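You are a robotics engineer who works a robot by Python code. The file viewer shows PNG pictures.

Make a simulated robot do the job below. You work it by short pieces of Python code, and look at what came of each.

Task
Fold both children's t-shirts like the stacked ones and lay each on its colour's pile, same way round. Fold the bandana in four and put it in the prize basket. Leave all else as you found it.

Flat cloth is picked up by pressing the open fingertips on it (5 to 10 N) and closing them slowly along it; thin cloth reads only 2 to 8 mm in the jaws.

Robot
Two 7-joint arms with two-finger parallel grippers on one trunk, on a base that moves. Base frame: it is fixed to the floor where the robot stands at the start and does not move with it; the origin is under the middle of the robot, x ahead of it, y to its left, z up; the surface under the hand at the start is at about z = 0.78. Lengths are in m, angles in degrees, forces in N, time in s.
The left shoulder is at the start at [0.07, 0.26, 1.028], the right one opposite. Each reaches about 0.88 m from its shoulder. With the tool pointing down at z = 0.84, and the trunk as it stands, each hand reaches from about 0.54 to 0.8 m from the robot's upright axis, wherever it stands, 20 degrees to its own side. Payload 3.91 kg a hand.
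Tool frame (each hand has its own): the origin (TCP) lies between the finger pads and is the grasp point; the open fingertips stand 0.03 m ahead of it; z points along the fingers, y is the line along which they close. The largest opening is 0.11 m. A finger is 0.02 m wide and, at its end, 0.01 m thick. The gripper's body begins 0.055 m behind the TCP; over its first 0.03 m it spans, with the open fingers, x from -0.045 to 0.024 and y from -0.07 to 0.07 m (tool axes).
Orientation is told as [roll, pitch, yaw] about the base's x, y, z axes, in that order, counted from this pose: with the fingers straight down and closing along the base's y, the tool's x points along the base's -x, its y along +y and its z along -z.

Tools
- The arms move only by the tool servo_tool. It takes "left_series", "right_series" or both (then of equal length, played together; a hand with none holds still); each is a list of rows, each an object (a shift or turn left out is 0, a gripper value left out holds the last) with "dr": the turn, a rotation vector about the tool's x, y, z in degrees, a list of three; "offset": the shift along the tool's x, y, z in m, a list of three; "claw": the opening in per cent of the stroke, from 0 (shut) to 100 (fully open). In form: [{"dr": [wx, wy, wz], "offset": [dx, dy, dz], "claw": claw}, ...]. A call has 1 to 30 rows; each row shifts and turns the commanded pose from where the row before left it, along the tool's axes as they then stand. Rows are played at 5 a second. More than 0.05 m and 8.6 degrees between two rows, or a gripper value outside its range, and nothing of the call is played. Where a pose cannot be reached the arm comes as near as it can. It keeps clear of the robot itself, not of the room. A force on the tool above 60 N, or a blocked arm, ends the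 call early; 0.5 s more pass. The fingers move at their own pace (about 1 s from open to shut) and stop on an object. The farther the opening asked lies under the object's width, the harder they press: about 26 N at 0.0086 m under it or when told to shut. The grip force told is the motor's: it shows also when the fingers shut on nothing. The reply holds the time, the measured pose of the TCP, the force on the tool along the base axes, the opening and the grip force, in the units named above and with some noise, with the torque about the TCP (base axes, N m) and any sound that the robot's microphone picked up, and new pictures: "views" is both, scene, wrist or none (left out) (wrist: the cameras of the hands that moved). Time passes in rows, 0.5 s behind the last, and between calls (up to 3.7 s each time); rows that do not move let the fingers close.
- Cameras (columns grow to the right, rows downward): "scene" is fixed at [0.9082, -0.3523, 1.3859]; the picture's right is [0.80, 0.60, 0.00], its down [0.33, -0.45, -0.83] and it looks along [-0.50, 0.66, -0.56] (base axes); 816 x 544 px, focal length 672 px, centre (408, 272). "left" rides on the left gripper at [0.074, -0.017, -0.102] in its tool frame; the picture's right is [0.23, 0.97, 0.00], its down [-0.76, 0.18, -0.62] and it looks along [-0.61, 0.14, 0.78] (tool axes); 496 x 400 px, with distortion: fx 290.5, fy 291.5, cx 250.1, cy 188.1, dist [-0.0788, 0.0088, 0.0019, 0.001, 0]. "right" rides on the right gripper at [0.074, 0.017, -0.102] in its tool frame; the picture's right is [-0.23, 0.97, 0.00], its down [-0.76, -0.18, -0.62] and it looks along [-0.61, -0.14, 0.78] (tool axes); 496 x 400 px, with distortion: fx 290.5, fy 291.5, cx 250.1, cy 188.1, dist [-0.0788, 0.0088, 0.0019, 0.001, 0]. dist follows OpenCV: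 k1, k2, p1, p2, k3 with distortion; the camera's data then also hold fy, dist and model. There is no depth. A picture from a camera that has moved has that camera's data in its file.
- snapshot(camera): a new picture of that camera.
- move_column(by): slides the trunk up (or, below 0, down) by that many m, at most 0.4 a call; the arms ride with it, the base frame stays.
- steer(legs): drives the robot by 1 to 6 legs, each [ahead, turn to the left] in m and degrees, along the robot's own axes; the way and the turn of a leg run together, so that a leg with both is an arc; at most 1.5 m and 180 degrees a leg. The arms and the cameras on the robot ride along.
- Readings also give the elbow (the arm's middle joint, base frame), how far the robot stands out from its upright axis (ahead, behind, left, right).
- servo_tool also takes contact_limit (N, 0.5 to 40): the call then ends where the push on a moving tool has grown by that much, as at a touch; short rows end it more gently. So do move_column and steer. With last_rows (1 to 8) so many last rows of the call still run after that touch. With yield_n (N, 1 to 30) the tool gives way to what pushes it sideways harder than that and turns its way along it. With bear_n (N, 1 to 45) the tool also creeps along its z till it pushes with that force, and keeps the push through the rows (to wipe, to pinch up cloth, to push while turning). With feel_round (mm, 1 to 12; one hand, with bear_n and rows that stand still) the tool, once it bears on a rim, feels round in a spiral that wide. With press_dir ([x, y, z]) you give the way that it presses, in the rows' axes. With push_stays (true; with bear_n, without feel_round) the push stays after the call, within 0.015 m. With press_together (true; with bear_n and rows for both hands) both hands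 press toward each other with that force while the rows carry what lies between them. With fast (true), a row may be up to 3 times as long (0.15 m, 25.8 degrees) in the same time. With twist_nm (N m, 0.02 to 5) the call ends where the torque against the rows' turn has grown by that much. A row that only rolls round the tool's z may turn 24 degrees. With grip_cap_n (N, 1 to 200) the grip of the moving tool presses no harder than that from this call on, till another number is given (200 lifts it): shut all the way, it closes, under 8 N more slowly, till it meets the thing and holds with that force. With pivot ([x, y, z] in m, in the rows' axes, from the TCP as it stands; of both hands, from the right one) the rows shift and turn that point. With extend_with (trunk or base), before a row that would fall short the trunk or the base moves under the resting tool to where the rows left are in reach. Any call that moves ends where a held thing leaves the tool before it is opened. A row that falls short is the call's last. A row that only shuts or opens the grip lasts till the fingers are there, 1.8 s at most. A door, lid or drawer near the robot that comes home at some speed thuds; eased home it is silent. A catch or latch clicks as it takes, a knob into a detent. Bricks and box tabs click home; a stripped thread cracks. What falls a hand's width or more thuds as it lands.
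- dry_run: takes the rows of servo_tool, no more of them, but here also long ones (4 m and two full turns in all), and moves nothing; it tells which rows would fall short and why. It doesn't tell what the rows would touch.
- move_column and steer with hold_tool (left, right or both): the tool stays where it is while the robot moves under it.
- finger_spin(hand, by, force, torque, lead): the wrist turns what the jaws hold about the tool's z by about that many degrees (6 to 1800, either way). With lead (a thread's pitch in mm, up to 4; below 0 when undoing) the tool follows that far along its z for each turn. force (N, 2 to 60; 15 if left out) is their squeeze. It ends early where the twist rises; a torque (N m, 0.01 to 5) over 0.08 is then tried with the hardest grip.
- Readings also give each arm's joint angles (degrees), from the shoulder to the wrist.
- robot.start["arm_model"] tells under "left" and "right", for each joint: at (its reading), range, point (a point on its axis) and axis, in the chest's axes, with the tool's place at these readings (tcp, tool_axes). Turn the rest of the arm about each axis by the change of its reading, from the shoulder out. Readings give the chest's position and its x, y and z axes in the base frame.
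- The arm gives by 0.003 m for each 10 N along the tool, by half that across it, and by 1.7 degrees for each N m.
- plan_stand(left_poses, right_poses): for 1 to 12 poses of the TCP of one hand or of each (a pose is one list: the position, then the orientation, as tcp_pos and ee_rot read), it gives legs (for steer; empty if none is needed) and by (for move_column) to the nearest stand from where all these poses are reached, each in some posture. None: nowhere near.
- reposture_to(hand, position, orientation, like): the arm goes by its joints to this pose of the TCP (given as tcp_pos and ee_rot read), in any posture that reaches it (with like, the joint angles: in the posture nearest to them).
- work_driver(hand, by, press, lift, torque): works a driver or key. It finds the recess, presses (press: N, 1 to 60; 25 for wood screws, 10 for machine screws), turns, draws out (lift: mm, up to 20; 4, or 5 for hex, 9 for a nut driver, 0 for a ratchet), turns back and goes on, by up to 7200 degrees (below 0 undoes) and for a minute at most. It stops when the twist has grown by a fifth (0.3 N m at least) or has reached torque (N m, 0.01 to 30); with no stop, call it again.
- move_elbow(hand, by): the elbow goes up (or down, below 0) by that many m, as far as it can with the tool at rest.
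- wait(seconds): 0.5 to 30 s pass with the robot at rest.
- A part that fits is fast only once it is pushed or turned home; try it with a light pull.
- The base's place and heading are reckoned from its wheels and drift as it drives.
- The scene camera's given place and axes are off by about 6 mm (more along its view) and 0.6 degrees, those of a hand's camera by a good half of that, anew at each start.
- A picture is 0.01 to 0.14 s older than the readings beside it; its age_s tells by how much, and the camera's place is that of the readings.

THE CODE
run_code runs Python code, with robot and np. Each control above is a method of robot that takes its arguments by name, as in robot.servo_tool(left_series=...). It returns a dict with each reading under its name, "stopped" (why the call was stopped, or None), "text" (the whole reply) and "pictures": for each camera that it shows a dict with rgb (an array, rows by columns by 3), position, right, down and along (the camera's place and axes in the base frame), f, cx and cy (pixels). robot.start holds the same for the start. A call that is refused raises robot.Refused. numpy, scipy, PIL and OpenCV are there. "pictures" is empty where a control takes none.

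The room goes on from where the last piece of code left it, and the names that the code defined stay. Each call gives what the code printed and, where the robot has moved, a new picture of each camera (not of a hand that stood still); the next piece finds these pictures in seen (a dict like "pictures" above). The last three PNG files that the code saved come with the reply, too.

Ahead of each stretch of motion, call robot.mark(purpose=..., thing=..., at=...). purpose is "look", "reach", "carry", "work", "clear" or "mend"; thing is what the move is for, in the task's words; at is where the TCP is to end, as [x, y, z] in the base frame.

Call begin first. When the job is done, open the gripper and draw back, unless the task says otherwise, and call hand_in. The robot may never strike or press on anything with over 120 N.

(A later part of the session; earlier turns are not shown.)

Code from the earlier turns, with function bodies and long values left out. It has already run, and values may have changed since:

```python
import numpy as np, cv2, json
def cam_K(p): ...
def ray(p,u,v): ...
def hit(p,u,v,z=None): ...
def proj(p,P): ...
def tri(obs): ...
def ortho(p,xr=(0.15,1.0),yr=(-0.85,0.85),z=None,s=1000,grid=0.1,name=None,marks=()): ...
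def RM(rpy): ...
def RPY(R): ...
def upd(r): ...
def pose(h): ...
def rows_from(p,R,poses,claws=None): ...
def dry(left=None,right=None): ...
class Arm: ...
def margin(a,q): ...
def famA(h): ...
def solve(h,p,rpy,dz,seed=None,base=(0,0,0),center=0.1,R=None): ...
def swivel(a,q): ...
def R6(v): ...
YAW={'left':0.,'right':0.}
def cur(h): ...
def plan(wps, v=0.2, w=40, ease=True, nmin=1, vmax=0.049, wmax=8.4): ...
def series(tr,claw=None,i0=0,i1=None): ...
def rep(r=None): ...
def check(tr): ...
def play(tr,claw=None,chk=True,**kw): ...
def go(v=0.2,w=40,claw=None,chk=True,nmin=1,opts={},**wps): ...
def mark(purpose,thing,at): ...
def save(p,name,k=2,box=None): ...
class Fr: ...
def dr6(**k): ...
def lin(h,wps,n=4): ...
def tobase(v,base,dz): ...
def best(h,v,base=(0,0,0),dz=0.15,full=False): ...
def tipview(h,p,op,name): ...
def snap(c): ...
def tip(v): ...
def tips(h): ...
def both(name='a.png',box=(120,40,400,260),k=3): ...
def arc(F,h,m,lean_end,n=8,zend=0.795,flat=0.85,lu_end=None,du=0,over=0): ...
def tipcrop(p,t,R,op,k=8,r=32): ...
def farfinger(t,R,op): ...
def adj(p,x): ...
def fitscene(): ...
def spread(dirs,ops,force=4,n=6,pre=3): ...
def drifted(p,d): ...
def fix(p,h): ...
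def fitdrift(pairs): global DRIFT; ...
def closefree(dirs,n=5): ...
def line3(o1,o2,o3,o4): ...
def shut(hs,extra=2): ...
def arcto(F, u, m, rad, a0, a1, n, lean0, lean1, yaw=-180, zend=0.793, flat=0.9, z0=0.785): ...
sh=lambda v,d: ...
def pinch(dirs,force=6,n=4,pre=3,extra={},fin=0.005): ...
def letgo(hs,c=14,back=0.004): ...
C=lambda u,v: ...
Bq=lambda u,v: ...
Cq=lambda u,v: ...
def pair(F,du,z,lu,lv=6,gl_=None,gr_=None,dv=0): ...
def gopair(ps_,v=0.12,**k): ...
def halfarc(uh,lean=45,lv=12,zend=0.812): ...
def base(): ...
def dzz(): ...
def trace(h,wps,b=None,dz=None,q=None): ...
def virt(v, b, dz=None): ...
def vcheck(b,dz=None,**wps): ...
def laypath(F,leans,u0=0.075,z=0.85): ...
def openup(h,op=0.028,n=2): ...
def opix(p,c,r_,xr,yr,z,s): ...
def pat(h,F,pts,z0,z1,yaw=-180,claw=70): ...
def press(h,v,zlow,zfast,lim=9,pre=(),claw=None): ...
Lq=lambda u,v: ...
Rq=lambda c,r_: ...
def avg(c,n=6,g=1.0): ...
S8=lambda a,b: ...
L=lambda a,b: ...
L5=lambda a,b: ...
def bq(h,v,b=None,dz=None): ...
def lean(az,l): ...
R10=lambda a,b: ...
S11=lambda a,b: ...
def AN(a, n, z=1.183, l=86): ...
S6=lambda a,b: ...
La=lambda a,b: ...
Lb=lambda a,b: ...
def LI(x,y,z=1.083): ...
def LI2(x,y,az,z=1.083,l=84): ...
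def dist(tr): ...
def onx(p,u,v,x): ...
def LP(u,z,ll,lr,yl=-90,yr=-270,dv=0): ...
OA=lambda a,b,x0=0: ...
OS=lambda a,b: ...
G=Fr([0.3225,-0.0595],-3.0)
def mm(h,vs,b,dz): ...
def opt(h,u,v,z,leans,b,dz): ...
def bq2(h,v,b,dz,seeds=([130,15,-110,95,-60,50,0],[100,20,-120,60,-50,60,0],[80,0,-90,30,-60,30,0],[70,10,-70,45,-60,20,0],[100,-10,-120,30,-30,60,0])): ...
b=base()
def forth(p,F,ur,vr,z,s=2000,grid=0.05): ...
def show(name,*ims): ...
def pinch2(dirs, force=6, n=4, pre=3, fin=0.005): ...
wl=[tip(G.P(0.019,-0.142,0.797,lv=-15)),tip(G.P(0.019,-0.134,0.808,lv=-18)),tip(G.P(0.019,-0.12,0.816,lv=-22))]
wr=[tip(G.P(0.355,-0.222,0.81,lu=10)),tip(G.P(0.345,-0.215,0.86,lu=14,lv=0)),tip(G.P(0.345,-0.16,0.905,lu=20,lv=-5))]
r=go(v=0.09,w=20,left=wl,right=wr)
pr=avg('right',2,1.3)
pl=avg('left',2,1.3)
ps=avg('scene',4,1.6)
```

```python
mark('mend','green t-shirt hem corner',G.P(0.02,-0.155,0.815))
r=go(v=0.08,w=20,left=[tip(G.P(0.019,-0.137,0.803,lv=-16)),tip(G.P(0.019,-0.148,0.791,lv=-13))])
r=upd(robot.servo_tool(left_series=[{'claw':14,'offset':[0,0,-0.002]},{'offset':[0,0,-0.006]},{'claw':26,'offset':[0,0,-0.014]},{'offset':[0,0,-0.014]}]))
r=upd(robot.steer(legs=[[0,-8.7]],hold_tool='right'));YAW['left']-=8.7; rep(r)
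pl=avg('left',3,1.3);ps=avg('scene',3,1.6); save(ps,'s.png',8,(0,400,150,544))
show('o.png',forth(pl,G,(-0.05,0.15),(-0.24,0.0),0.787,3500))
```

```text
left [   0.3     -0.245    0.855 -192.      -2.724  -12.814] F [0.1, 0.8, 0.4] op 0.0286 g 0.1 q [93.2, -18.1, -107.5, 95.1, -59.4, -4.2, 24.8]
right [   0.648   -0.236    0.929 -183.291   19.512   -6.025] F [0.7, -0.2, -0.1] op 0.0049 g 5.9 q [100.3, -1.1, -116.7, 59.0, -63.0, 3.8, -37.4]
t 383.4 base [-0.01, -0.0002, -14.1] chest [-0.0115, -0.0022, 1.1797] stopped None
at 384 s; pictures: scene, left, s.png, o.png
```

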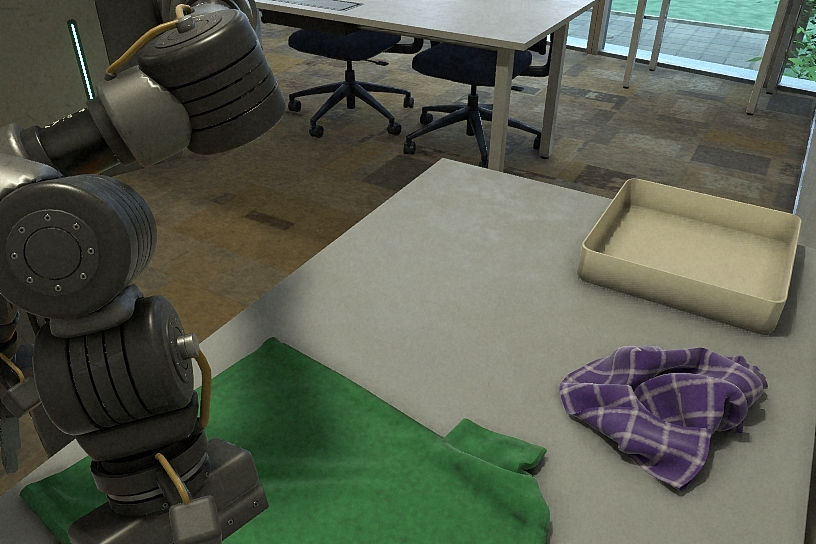

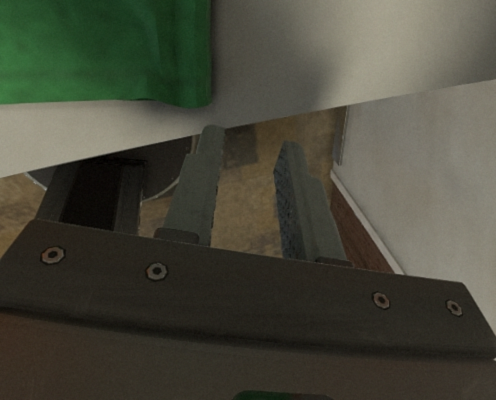

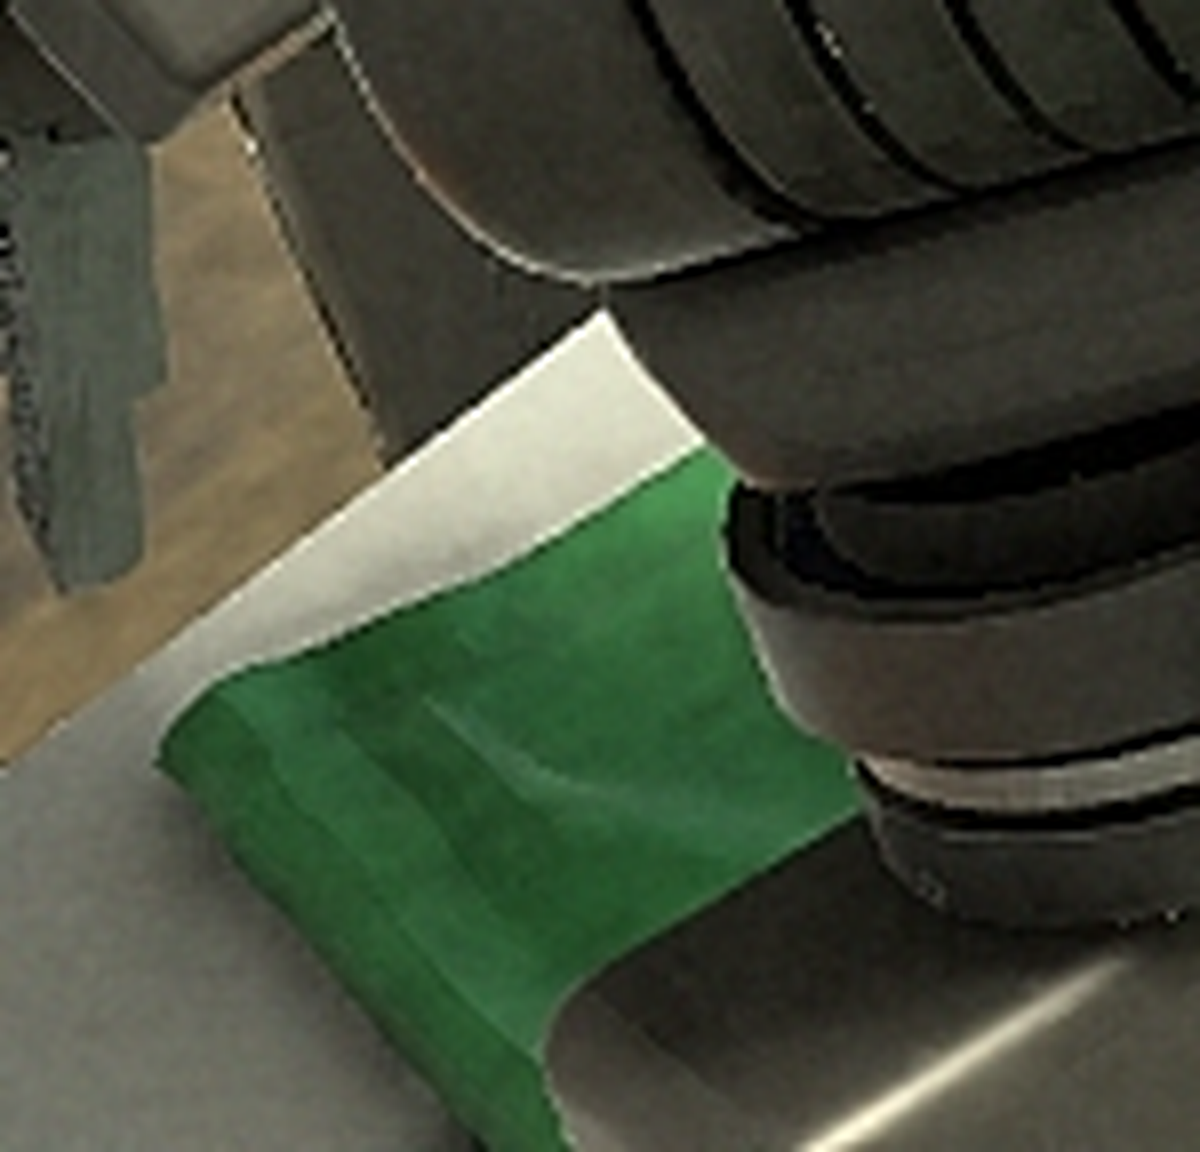

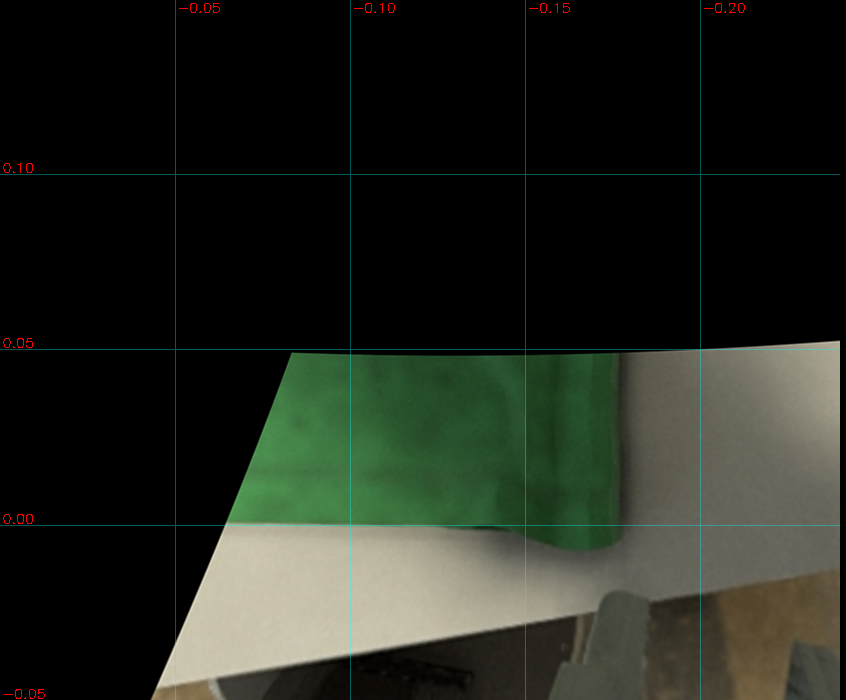

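```python
gl=G.P(0.020,-0.1755+0.014,0.789,lv=-2)
r=go(v=0.08,w=20,left=[tip(sh(gl,[0,0,0.022])),tip(gl)])
r=pinch2({'left':G.v},pre=4); rep(r)
mark('work','green t-shirt right side',G.P(0.345,0.036,0.82))
r=go(v=0.07,w=20,left=[tip(G.P(0.019,-0.147,0.80,lv=-8)),tip(G.P(0.019,-0.132,0.818,lv=-18))]); rep(r)
pl=avg('left',2,1.3);save(pl,'l.png',4,(130,20,380,220));ps=avg('scene',3,1.6); save(ps,'s.png',8,(0,400,150,544))
```

```text
left [   0.334   -0.21     0.812 -183.108    0.28    -2.218] F [0.1, -1.3, 5.8] op 0.0041 g 5.5 q [90.3, -19.7, -112.8, 87.7, -65.3, -0.2, 28.6]
right [   0.648   -0.236    0.929 -183.295   19.611   -6.03 ] F [0.5, 0.0, 0.0] op 0.0049 g 5.8 q [100.3, -1.1, -116.6, 59.3, -63.0, 3.6, -37.3]
t 387.7 base [-0.01, -0.0002, -14.1] chest [-0.0121, -0.0022, 1.1798] stopped None
  > left joints allow a turn about the tool's z of: [200.0, -150.0]
left [   0.336   -0.182    0.844 -182.822   -1.379  -17.653] F [0.1, 1.1, 0.7] op 0.0036 g 4.0 q [90.3, -4.9, -108.1, 107.8, -57.1, -14.2, 30.5]
right [   0.648   -0.236    0.929 -183.295   19.611   -6.03 ] F [1.0, 0.2, -0.3] op 0.0049 g 6.5 q [100.3, -1.1, -116.6, 59.3, -63.0, 3.6, -37.3]
t 389.4 base [-0.01, -0.0002, -14.1] chest [-0.0116, -0.0024, 1.1797] stopped None
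  > left joints allow a turn about the tool's z of: [210.0, -140.0]
at 389 s; pictures: scene, left, l.png, s.png
```

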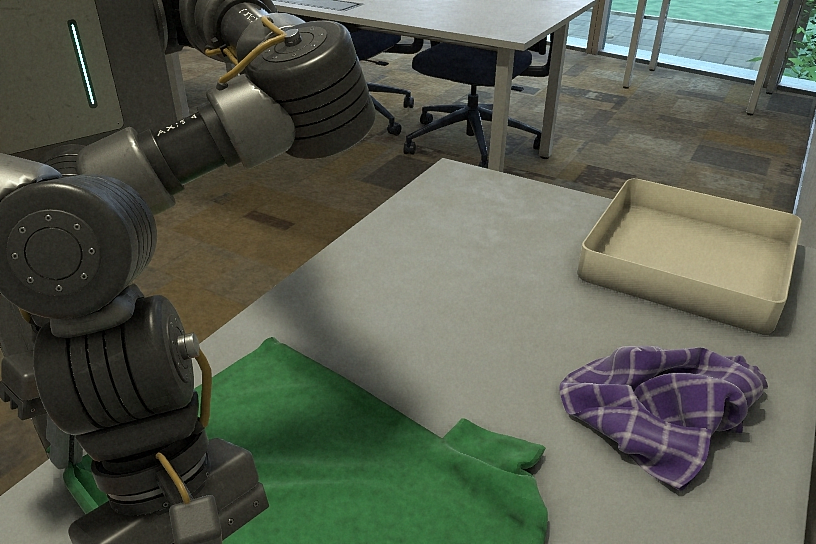

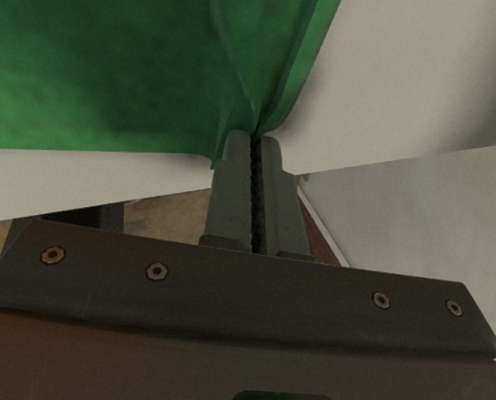

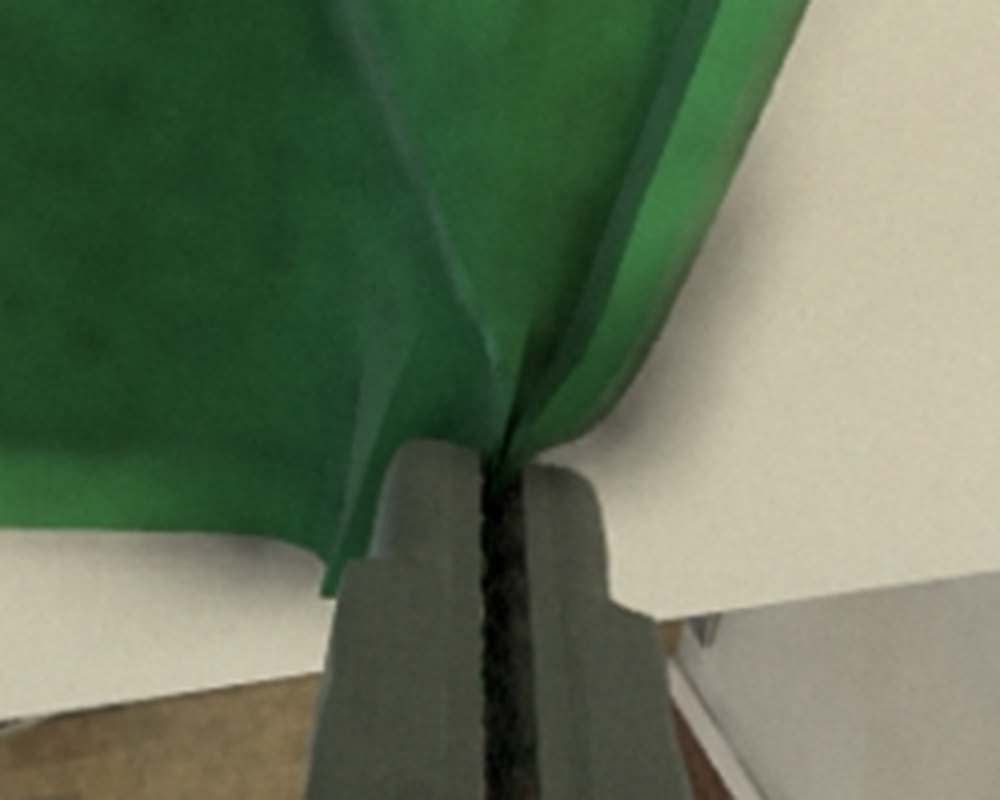

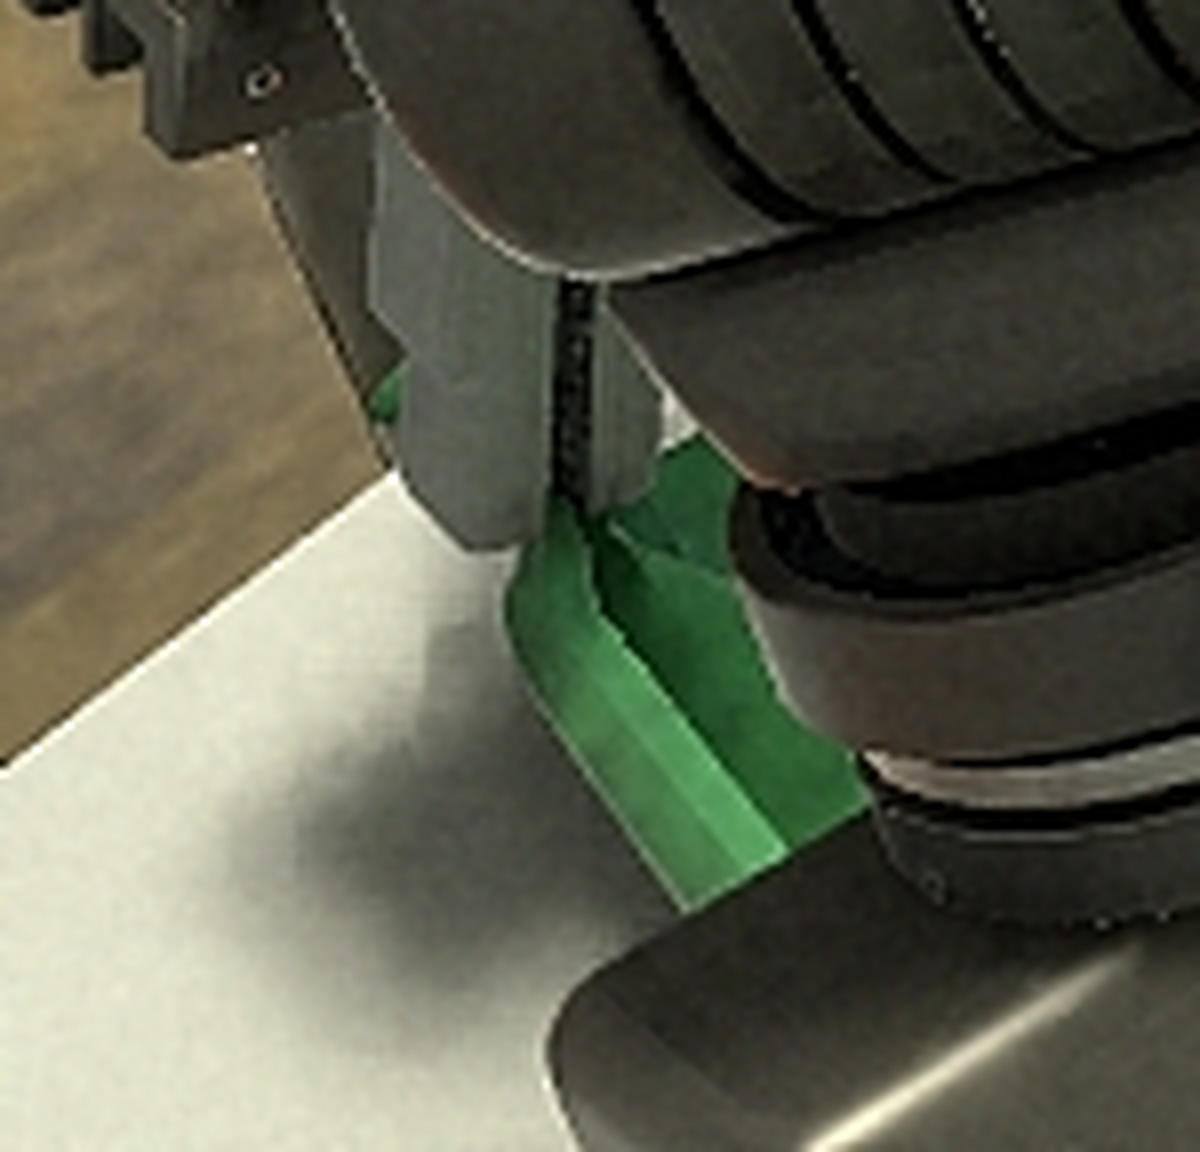

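```python
r=upd(robot.steer(legs=[[0,10.5]]));YAW['left']+=10.5;YAW['right']+=10.5
print(base(),np.round(G.inv(tips('left')),3),np.round(G.inv(tips('right')),3))
wl=[tip(G.P(0.019,-0.055,0.812,lv=-34)),tip(G.P(0.019,-0.043,0.801,lv=-42))]
wr=[tip(G.P(0.345,0.005,0.86,lu=26,lv=-14)),tip(G.P(0.345,0.03,0.812,lu=28,lv=-20))]
r=go(v=0.08,w=20,left=wl,right=wr); rep(r)
pr=avg('right',2,1.3);pl=avg('left',2,1.3);save(pr,'r.png',2);save(pl,'l.png',2);ps=avg('scene',2,1.4); save(ps,'s.png',2.5,(0,250,580,544))
```

```text
[-0.0122, -0.0016, -3.3] [ 0.045 -0.061] [ 0.37  -0.031]
left [   0.341   -0.084    0.823 -183.3     -2.412  -41.831] F [-0.1, 2.9, 2.5] op 0.0036 g 3.9 q [75.0, 16.6, -108.1, 118.5, -30.9, -24.7, -8.0]
right [   0.655   -0.037    0.837 -183.025   26.928  -21.348] F [0.9, 0.5, -0.2] op 0.0048 g 5.3 q [81.6, -23.4, -109.1, 27.1, -74.5, -24.1, -37.5]
t 393.5 base [-0.0122, -0.0016, -3.3] chest [-0.0116, -0.0021, 1.1799] stopped None
  > left joints allow a turn about the tool's z of: [170.0, -180.0]
  > right joints allow a turn about the tool's z of: [350.0, -130.0]
at 394 s; pictures: scene, right, left, r.png, l.png, s.png
```

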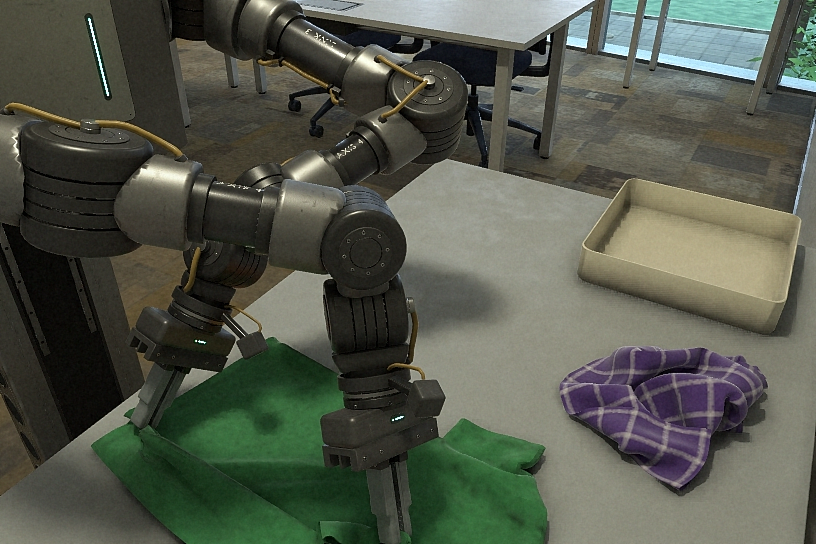

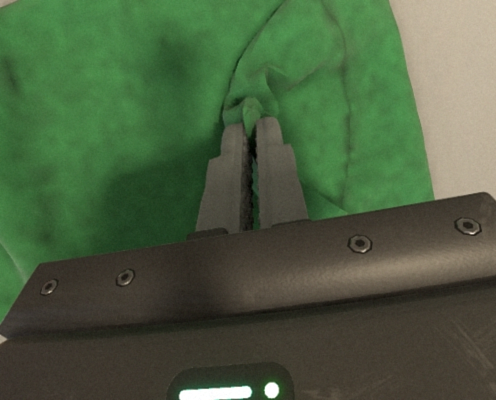

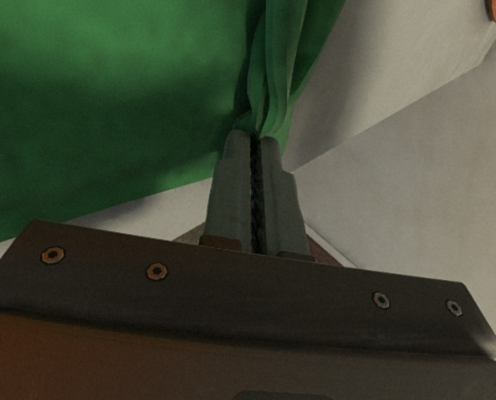

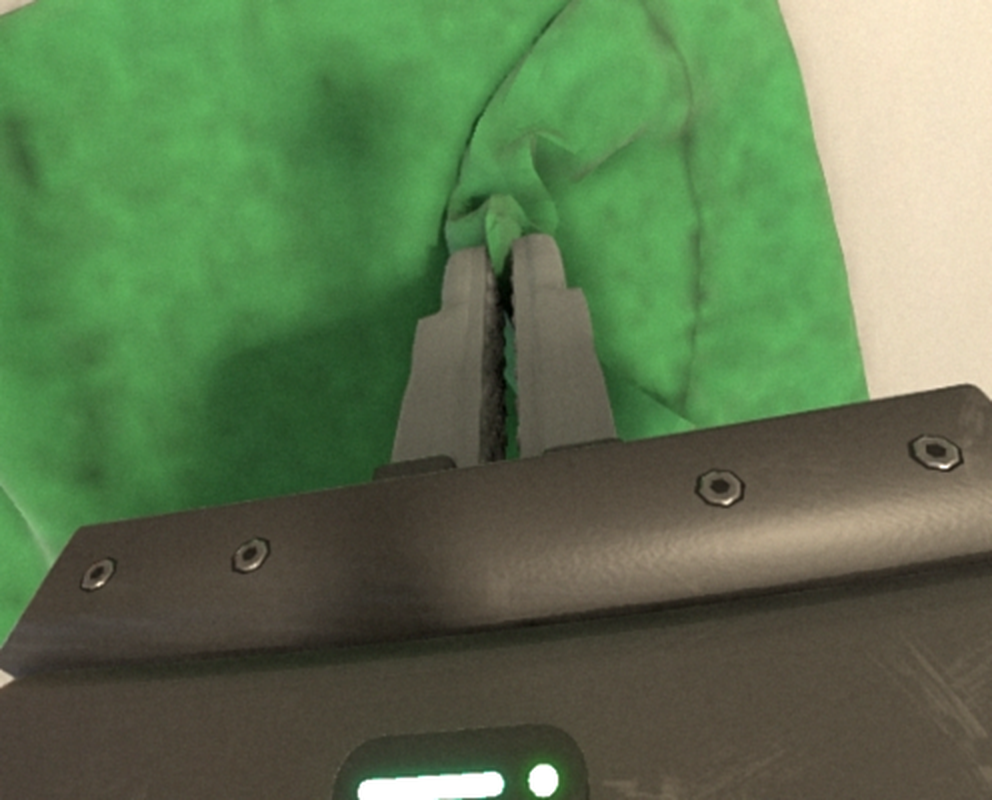

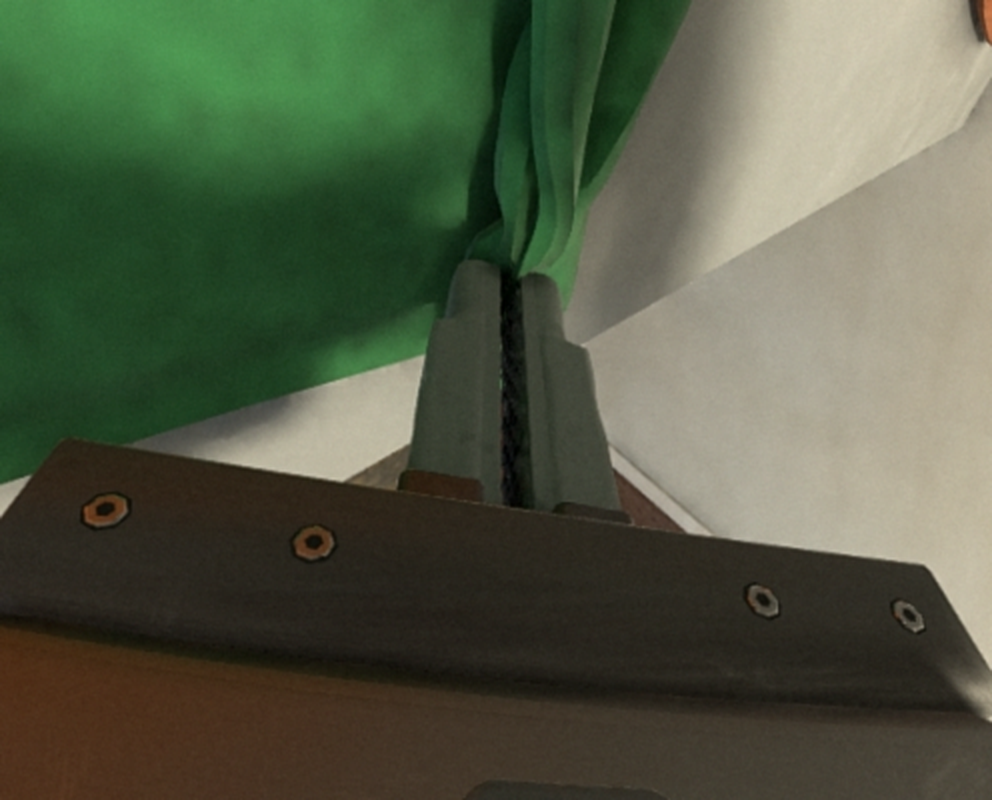

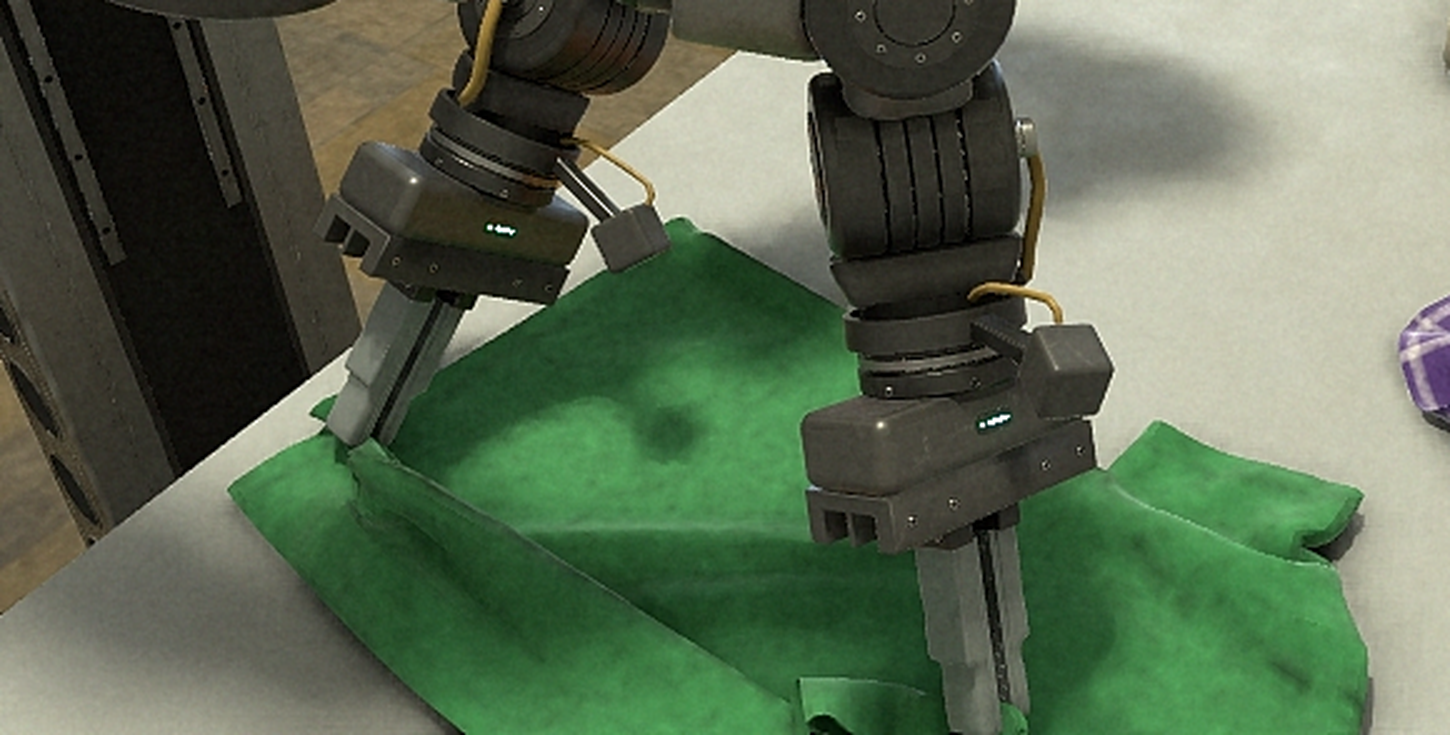

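```python
show('o.png',forth(ps,G,(-0.05,0.5),(-0.16,0.26),0.79,1700),forth(pr,G,(-0.05,0.5),(-0.16,0.26),0.79,1700),forth(pl,G,(-0.05,0.5),(-0.16,0.1),0.79,1700))
print(np.round(G.inv(tips('left')),3),np.round(G.inv(tips('right')),3),np.round(G.inv(hit(ps,*proj(ps,tips('left')),tips('left')[2])),3))
```

```text
[ 0.019 -0.043] [0.345 0.03 ] [ 0.019 -0.043]
at 394 s; pictures: o.png
```

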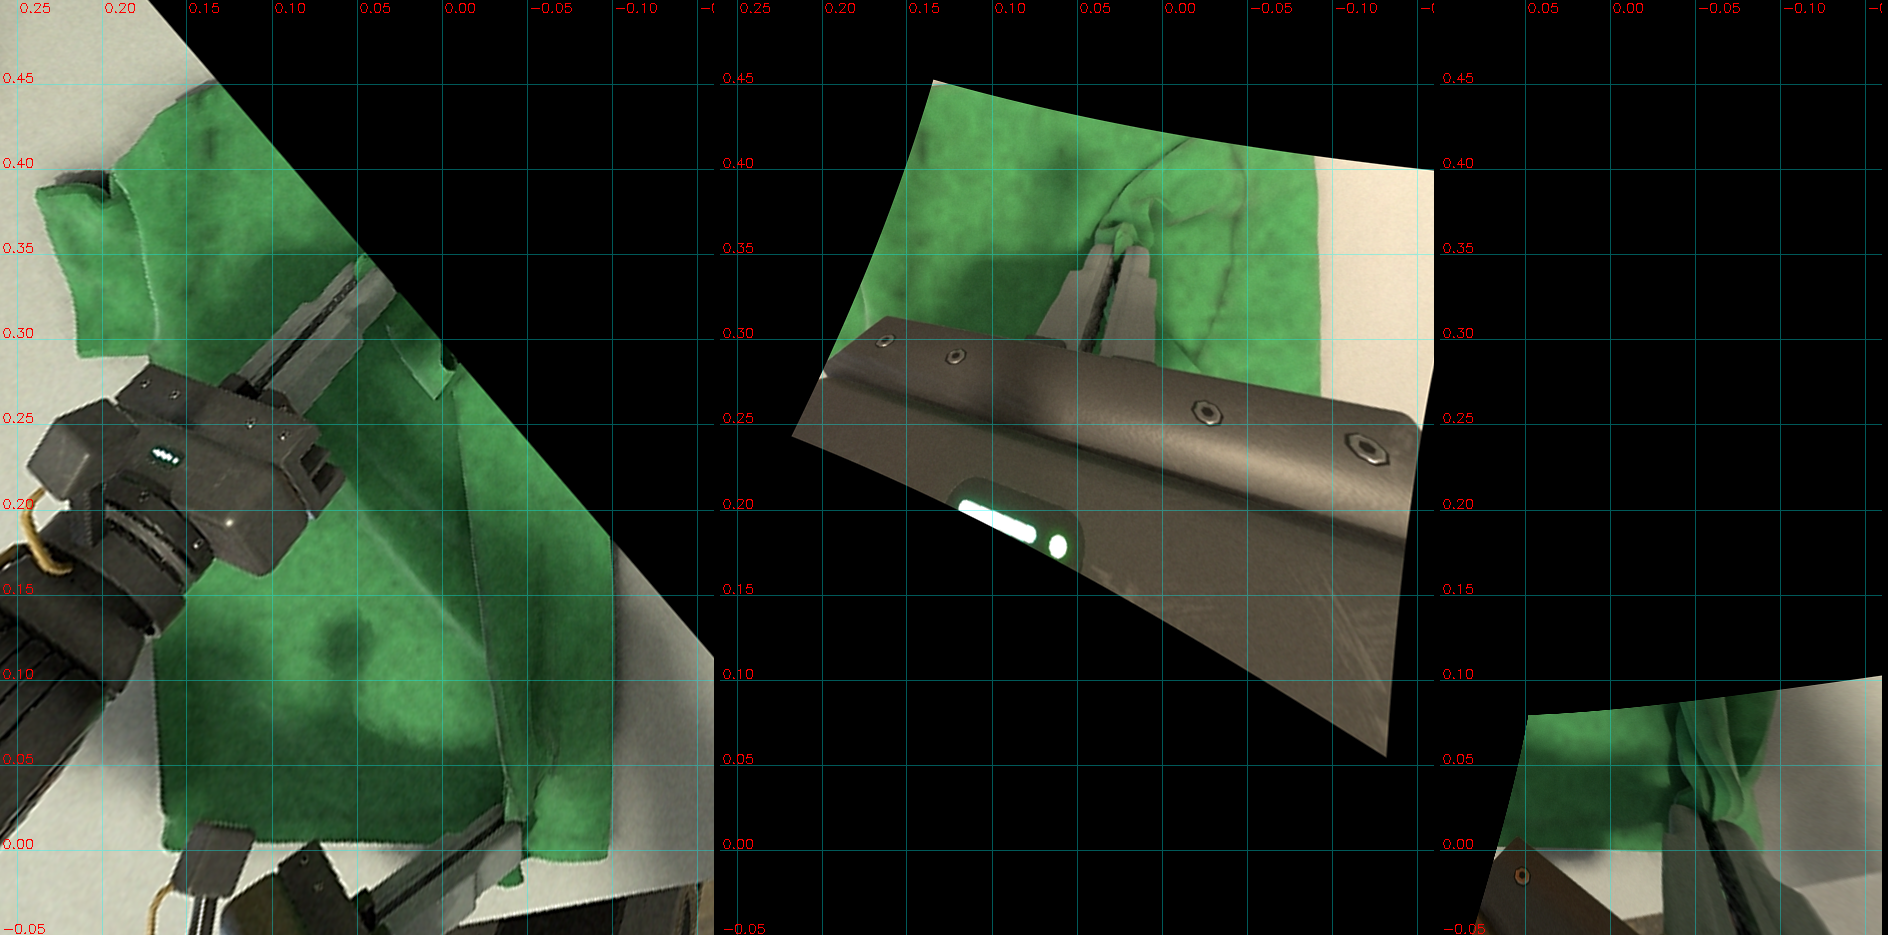

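```python
r=go(v=0.05,w=20,left=[tip(G.P(0.019,-0.032,0.798,lv=-45))],right=[tip(G.P(0.345,0.033,0.80,lu=30,lv=-20))],nmin=2)
mark('clear','green t-shirt',G.P(0.3,0.05,0.9))
r=letgo(['left','right'],c=15)
a,b_=cur('left'),cur('right')
r=go(v=0.1,left=[sh(a,-0.025*R6(a)[:,2]),sh(a,-0.05*R6(a)[:,2]+[0,0,0.03])],right=[sh(b_,-0.02*R6(b_)[:,2]+[0,0,0.003]),sh(b_,-0.04*R6(b_)[:,2]+[-0.01,-0.01,0.05])]); rep(r)
pr=avg('right',2,1.3);pl=avg('left',2,1.3);ps=avg('scene',2,1.4); save(ps,'s.png',2.5,(0,250,580,544))
show('o.png',forth(ps,G,(-0.05,0.5),(-0.16,0.26),0.79,1700),forth(pr,G,(-0.05,0.5),(-0.16,0.26),0.79,1700),forth(pl,G,(-0.05,0.5),(-0.16,0.1),0.79,1700))
```

```text
left [   0.342   -0.033    0.887 -182.717   -2.35   -44.839] F [-0.2, 3.2, 2.4] op 0.0167 g 0.1 q [82.5, 26.5, -106.7, 130.1, -30.9, -21.9, -3.7]
right [   0.624   -0.029    0.91  -183.066   28.969  -21.669] F [0.6, 0.0, -0.1] op 0.0168 g 0.0 q [94.2, -19.3, -112.5, 53.5, -83.7, -17.3, -15.7]
t 397.5 base [-0.0122, -0.0016, -3.3] chest [-0.0115, -0.0021, 1.1792] stopped None
  > left joints allow a turn about the tool's z of: [160.0, -170.0]
  > right joints allow a turn about the tool's z of: [180.0, -160.0]
at 398 s; pictures: scene, right, left, s.png, o.png
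```

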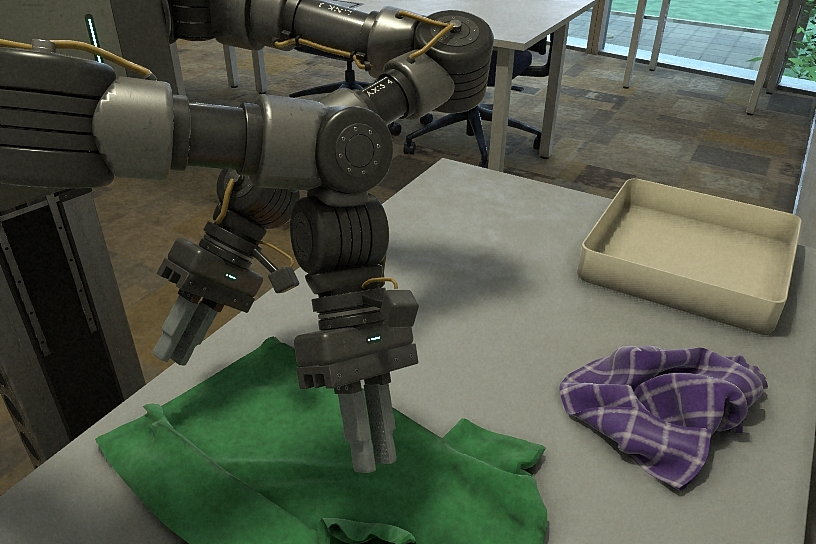

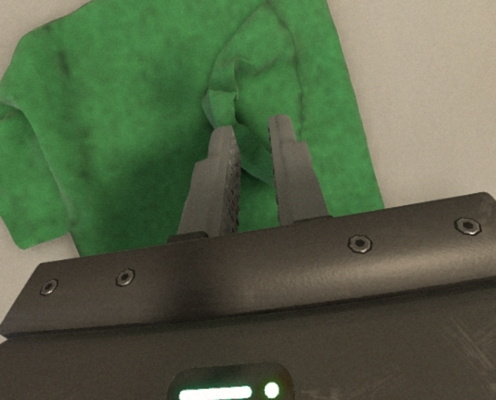

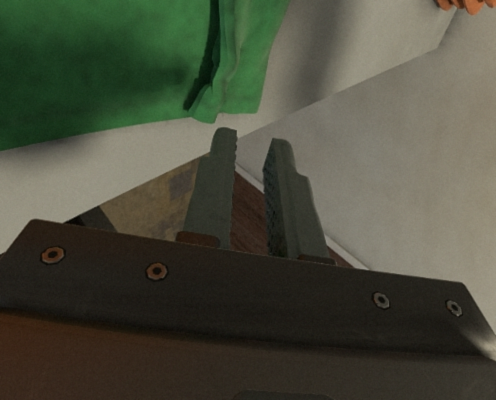

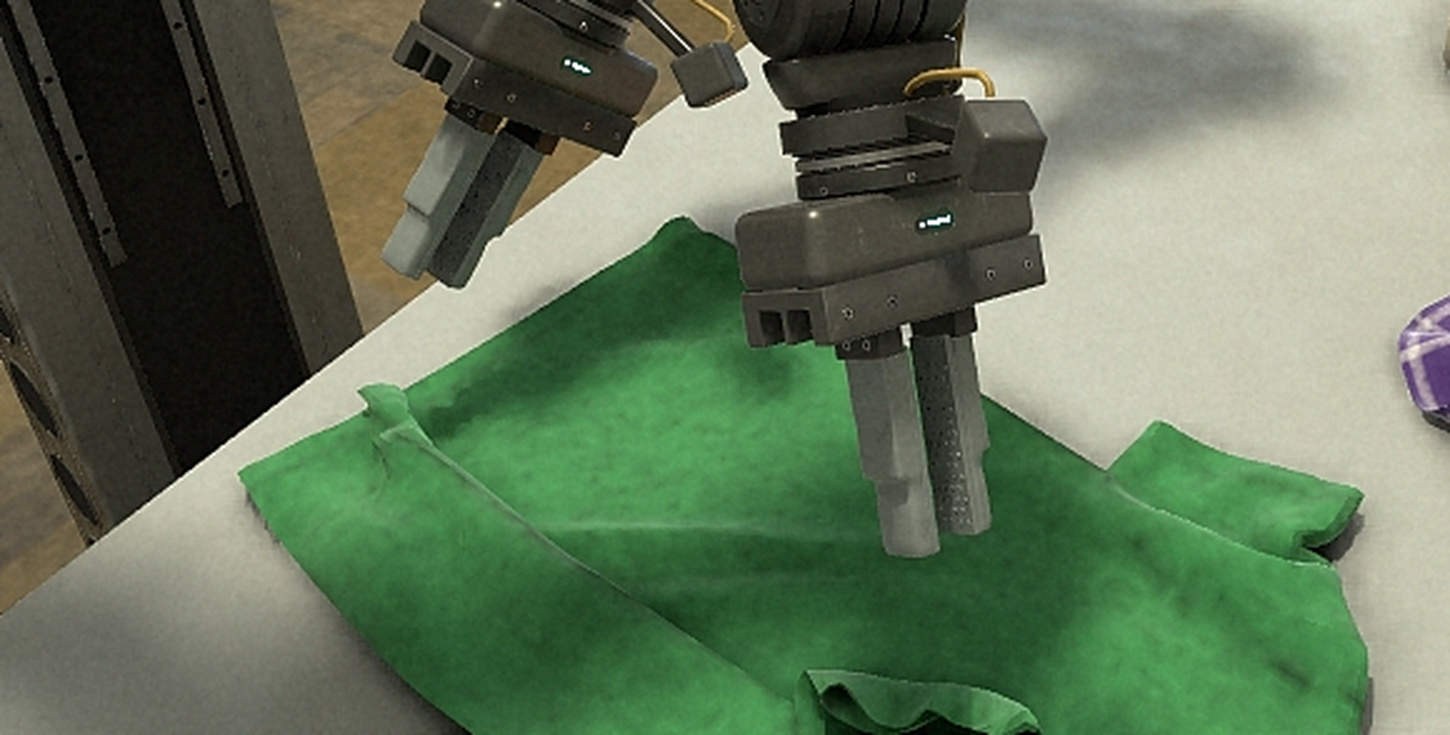

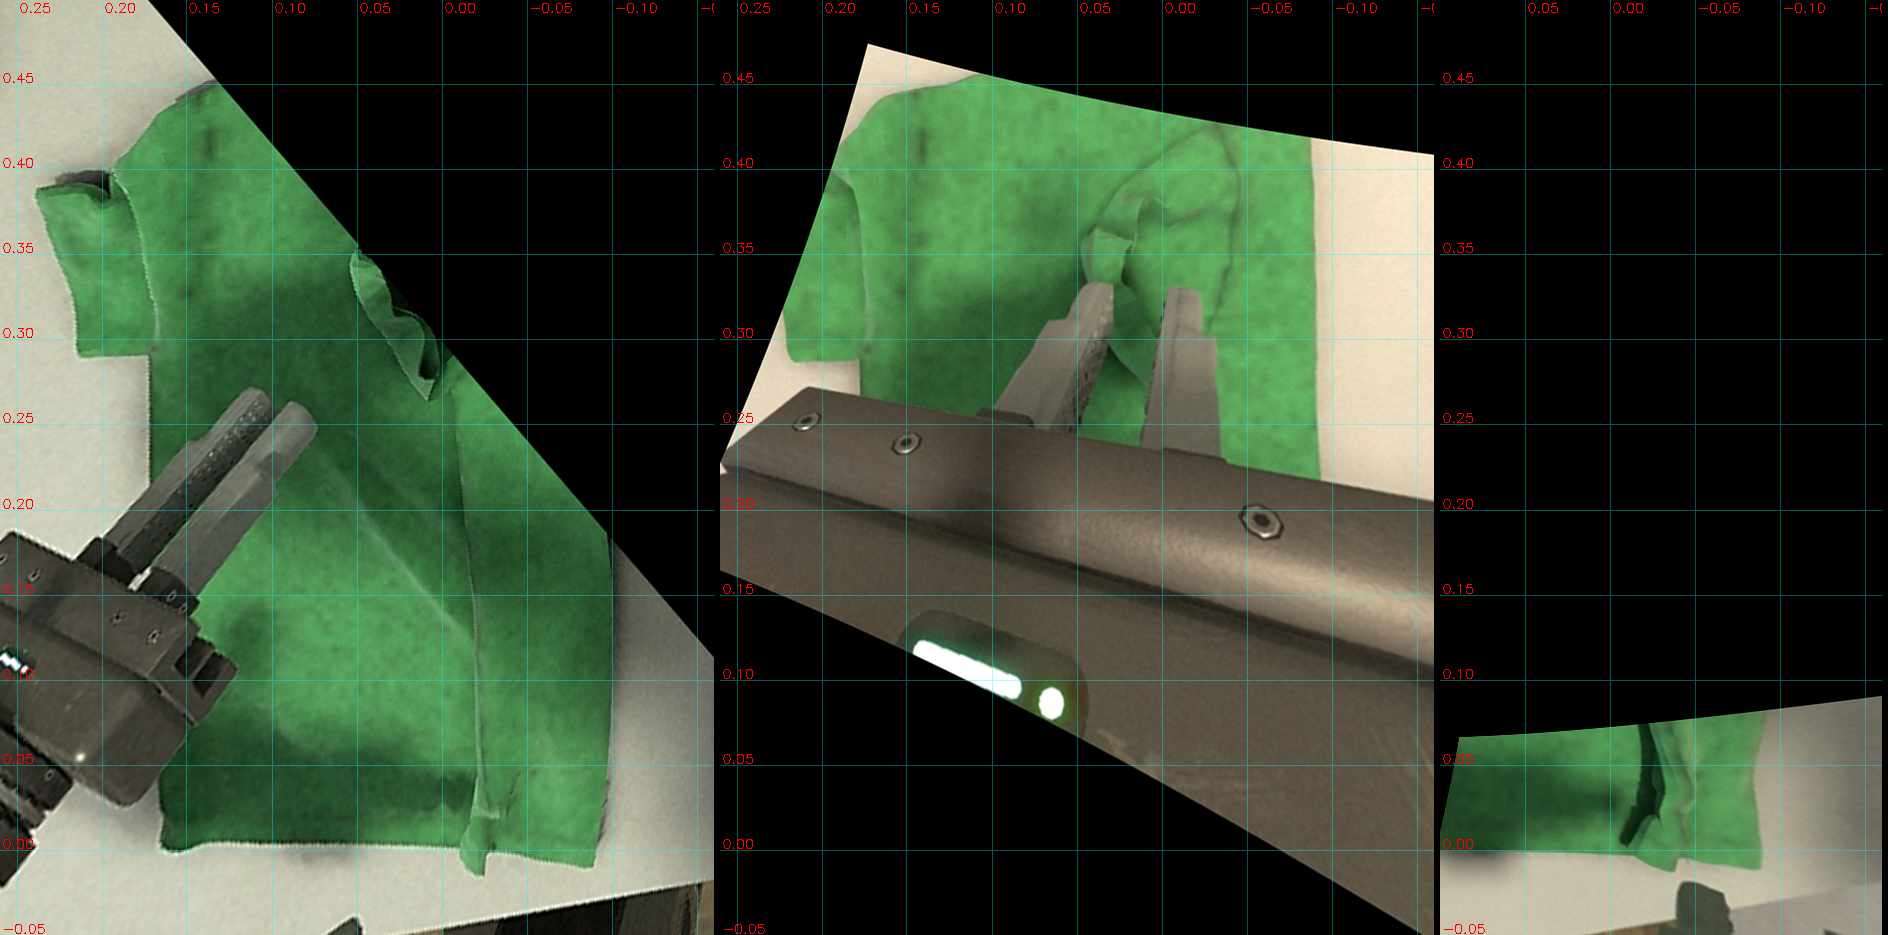

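```python
bb=(b[0],b[1],2.0)
print('near R',[bq2('right',tip(G.P(0.02,0.155,0.785,lv=l)),bb,0.15)[0] for l in (0,2)],'far L',[bq2('left',tip(G.P(0.372,0.21,0.785,lu=l)),bb,0.15)[0] for l in (8,11,14)])
for hd in (-10,-13): print('far end',hd,[bq2('left',tip(G.P(0.345,-0.033,0.8,lu=l[0],lv=l[1])),(b[0],b[1],hd),0.15)[0] for l in [(28,20),(30,26)]],bq2('right',tip(G.P(0.02,0.035,0.8,lv=45)),(b[0],b[1],hd),0.15)[0])
wl=[G.P(0.10,0.17,0.91,lv=-22),G.P(0.28,0.22,0.91,lu=10,lv=-5),G.P(0.372,0.21,0.87,lu=12)]
wr=[G.P(0.22,-0.03,0.92,lu=18,lv=-8),G.P(0.06,0.0,0.90,lu=2,lv=3),G.P(0.03,0.15,0.86,lv=4)]
mark('reach','green t-shirt left sleeve and hem corner',wl[-1])
r=upd(robot.steer(legs=[[0,5.3]]));YAW['left']+=5.3;YAW['right']+=5.3
r=go(v=0.18,w=35,claw={'left':26,'right':26},left=wl,right=wr); rep(r)
pr=avg('right',2,1.3);pl=avg('left',2,1.3);ps=avg('scene',2,1.4)
show('o.png',forth(ps,G,(0.25,0.5),(0.1,0.3),0.787,2500),forth(pl,G,(0.25,0.5),(0.1,0.3),0.787,2500),forth(pr,G,(-0.05,0.15),(0.05,0.25),0.787,2500))
```

```text
near R [6, 8] far L [1, 13, 20]
far end -10 [7, 5] 25
far end -13 [8, 9] 28
left [   0.705    0.13     0.87  -183.09    11.588   -0.527] F [0.3, 0.1, 0.6] op 0.0286 g 0.0 q [94.4, -5.6, -132.1, 38.7, -54.9, 26.3, -39.6]
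right [   0.36     0.088    0.861 -182.997    0.304    3.889] F [0.8, 0.1, 0.0] op 0.0287 g 0.1 q [97.1, -12.3, -109.2, 103.3, -65.0, 0.1, 29.9]
t 402.3 base [-0.0123, -0.0034, 2.1] chest [-0.0118, -0.002, 1.1774] stopped None
  > left joints allow a turn about the tool's z of: [140.0, -240.0]
  > right joints allow a turn about the tool's z of: [140.0, -210.0]
at 402 s; pictures: scene, right, left, o.png
```

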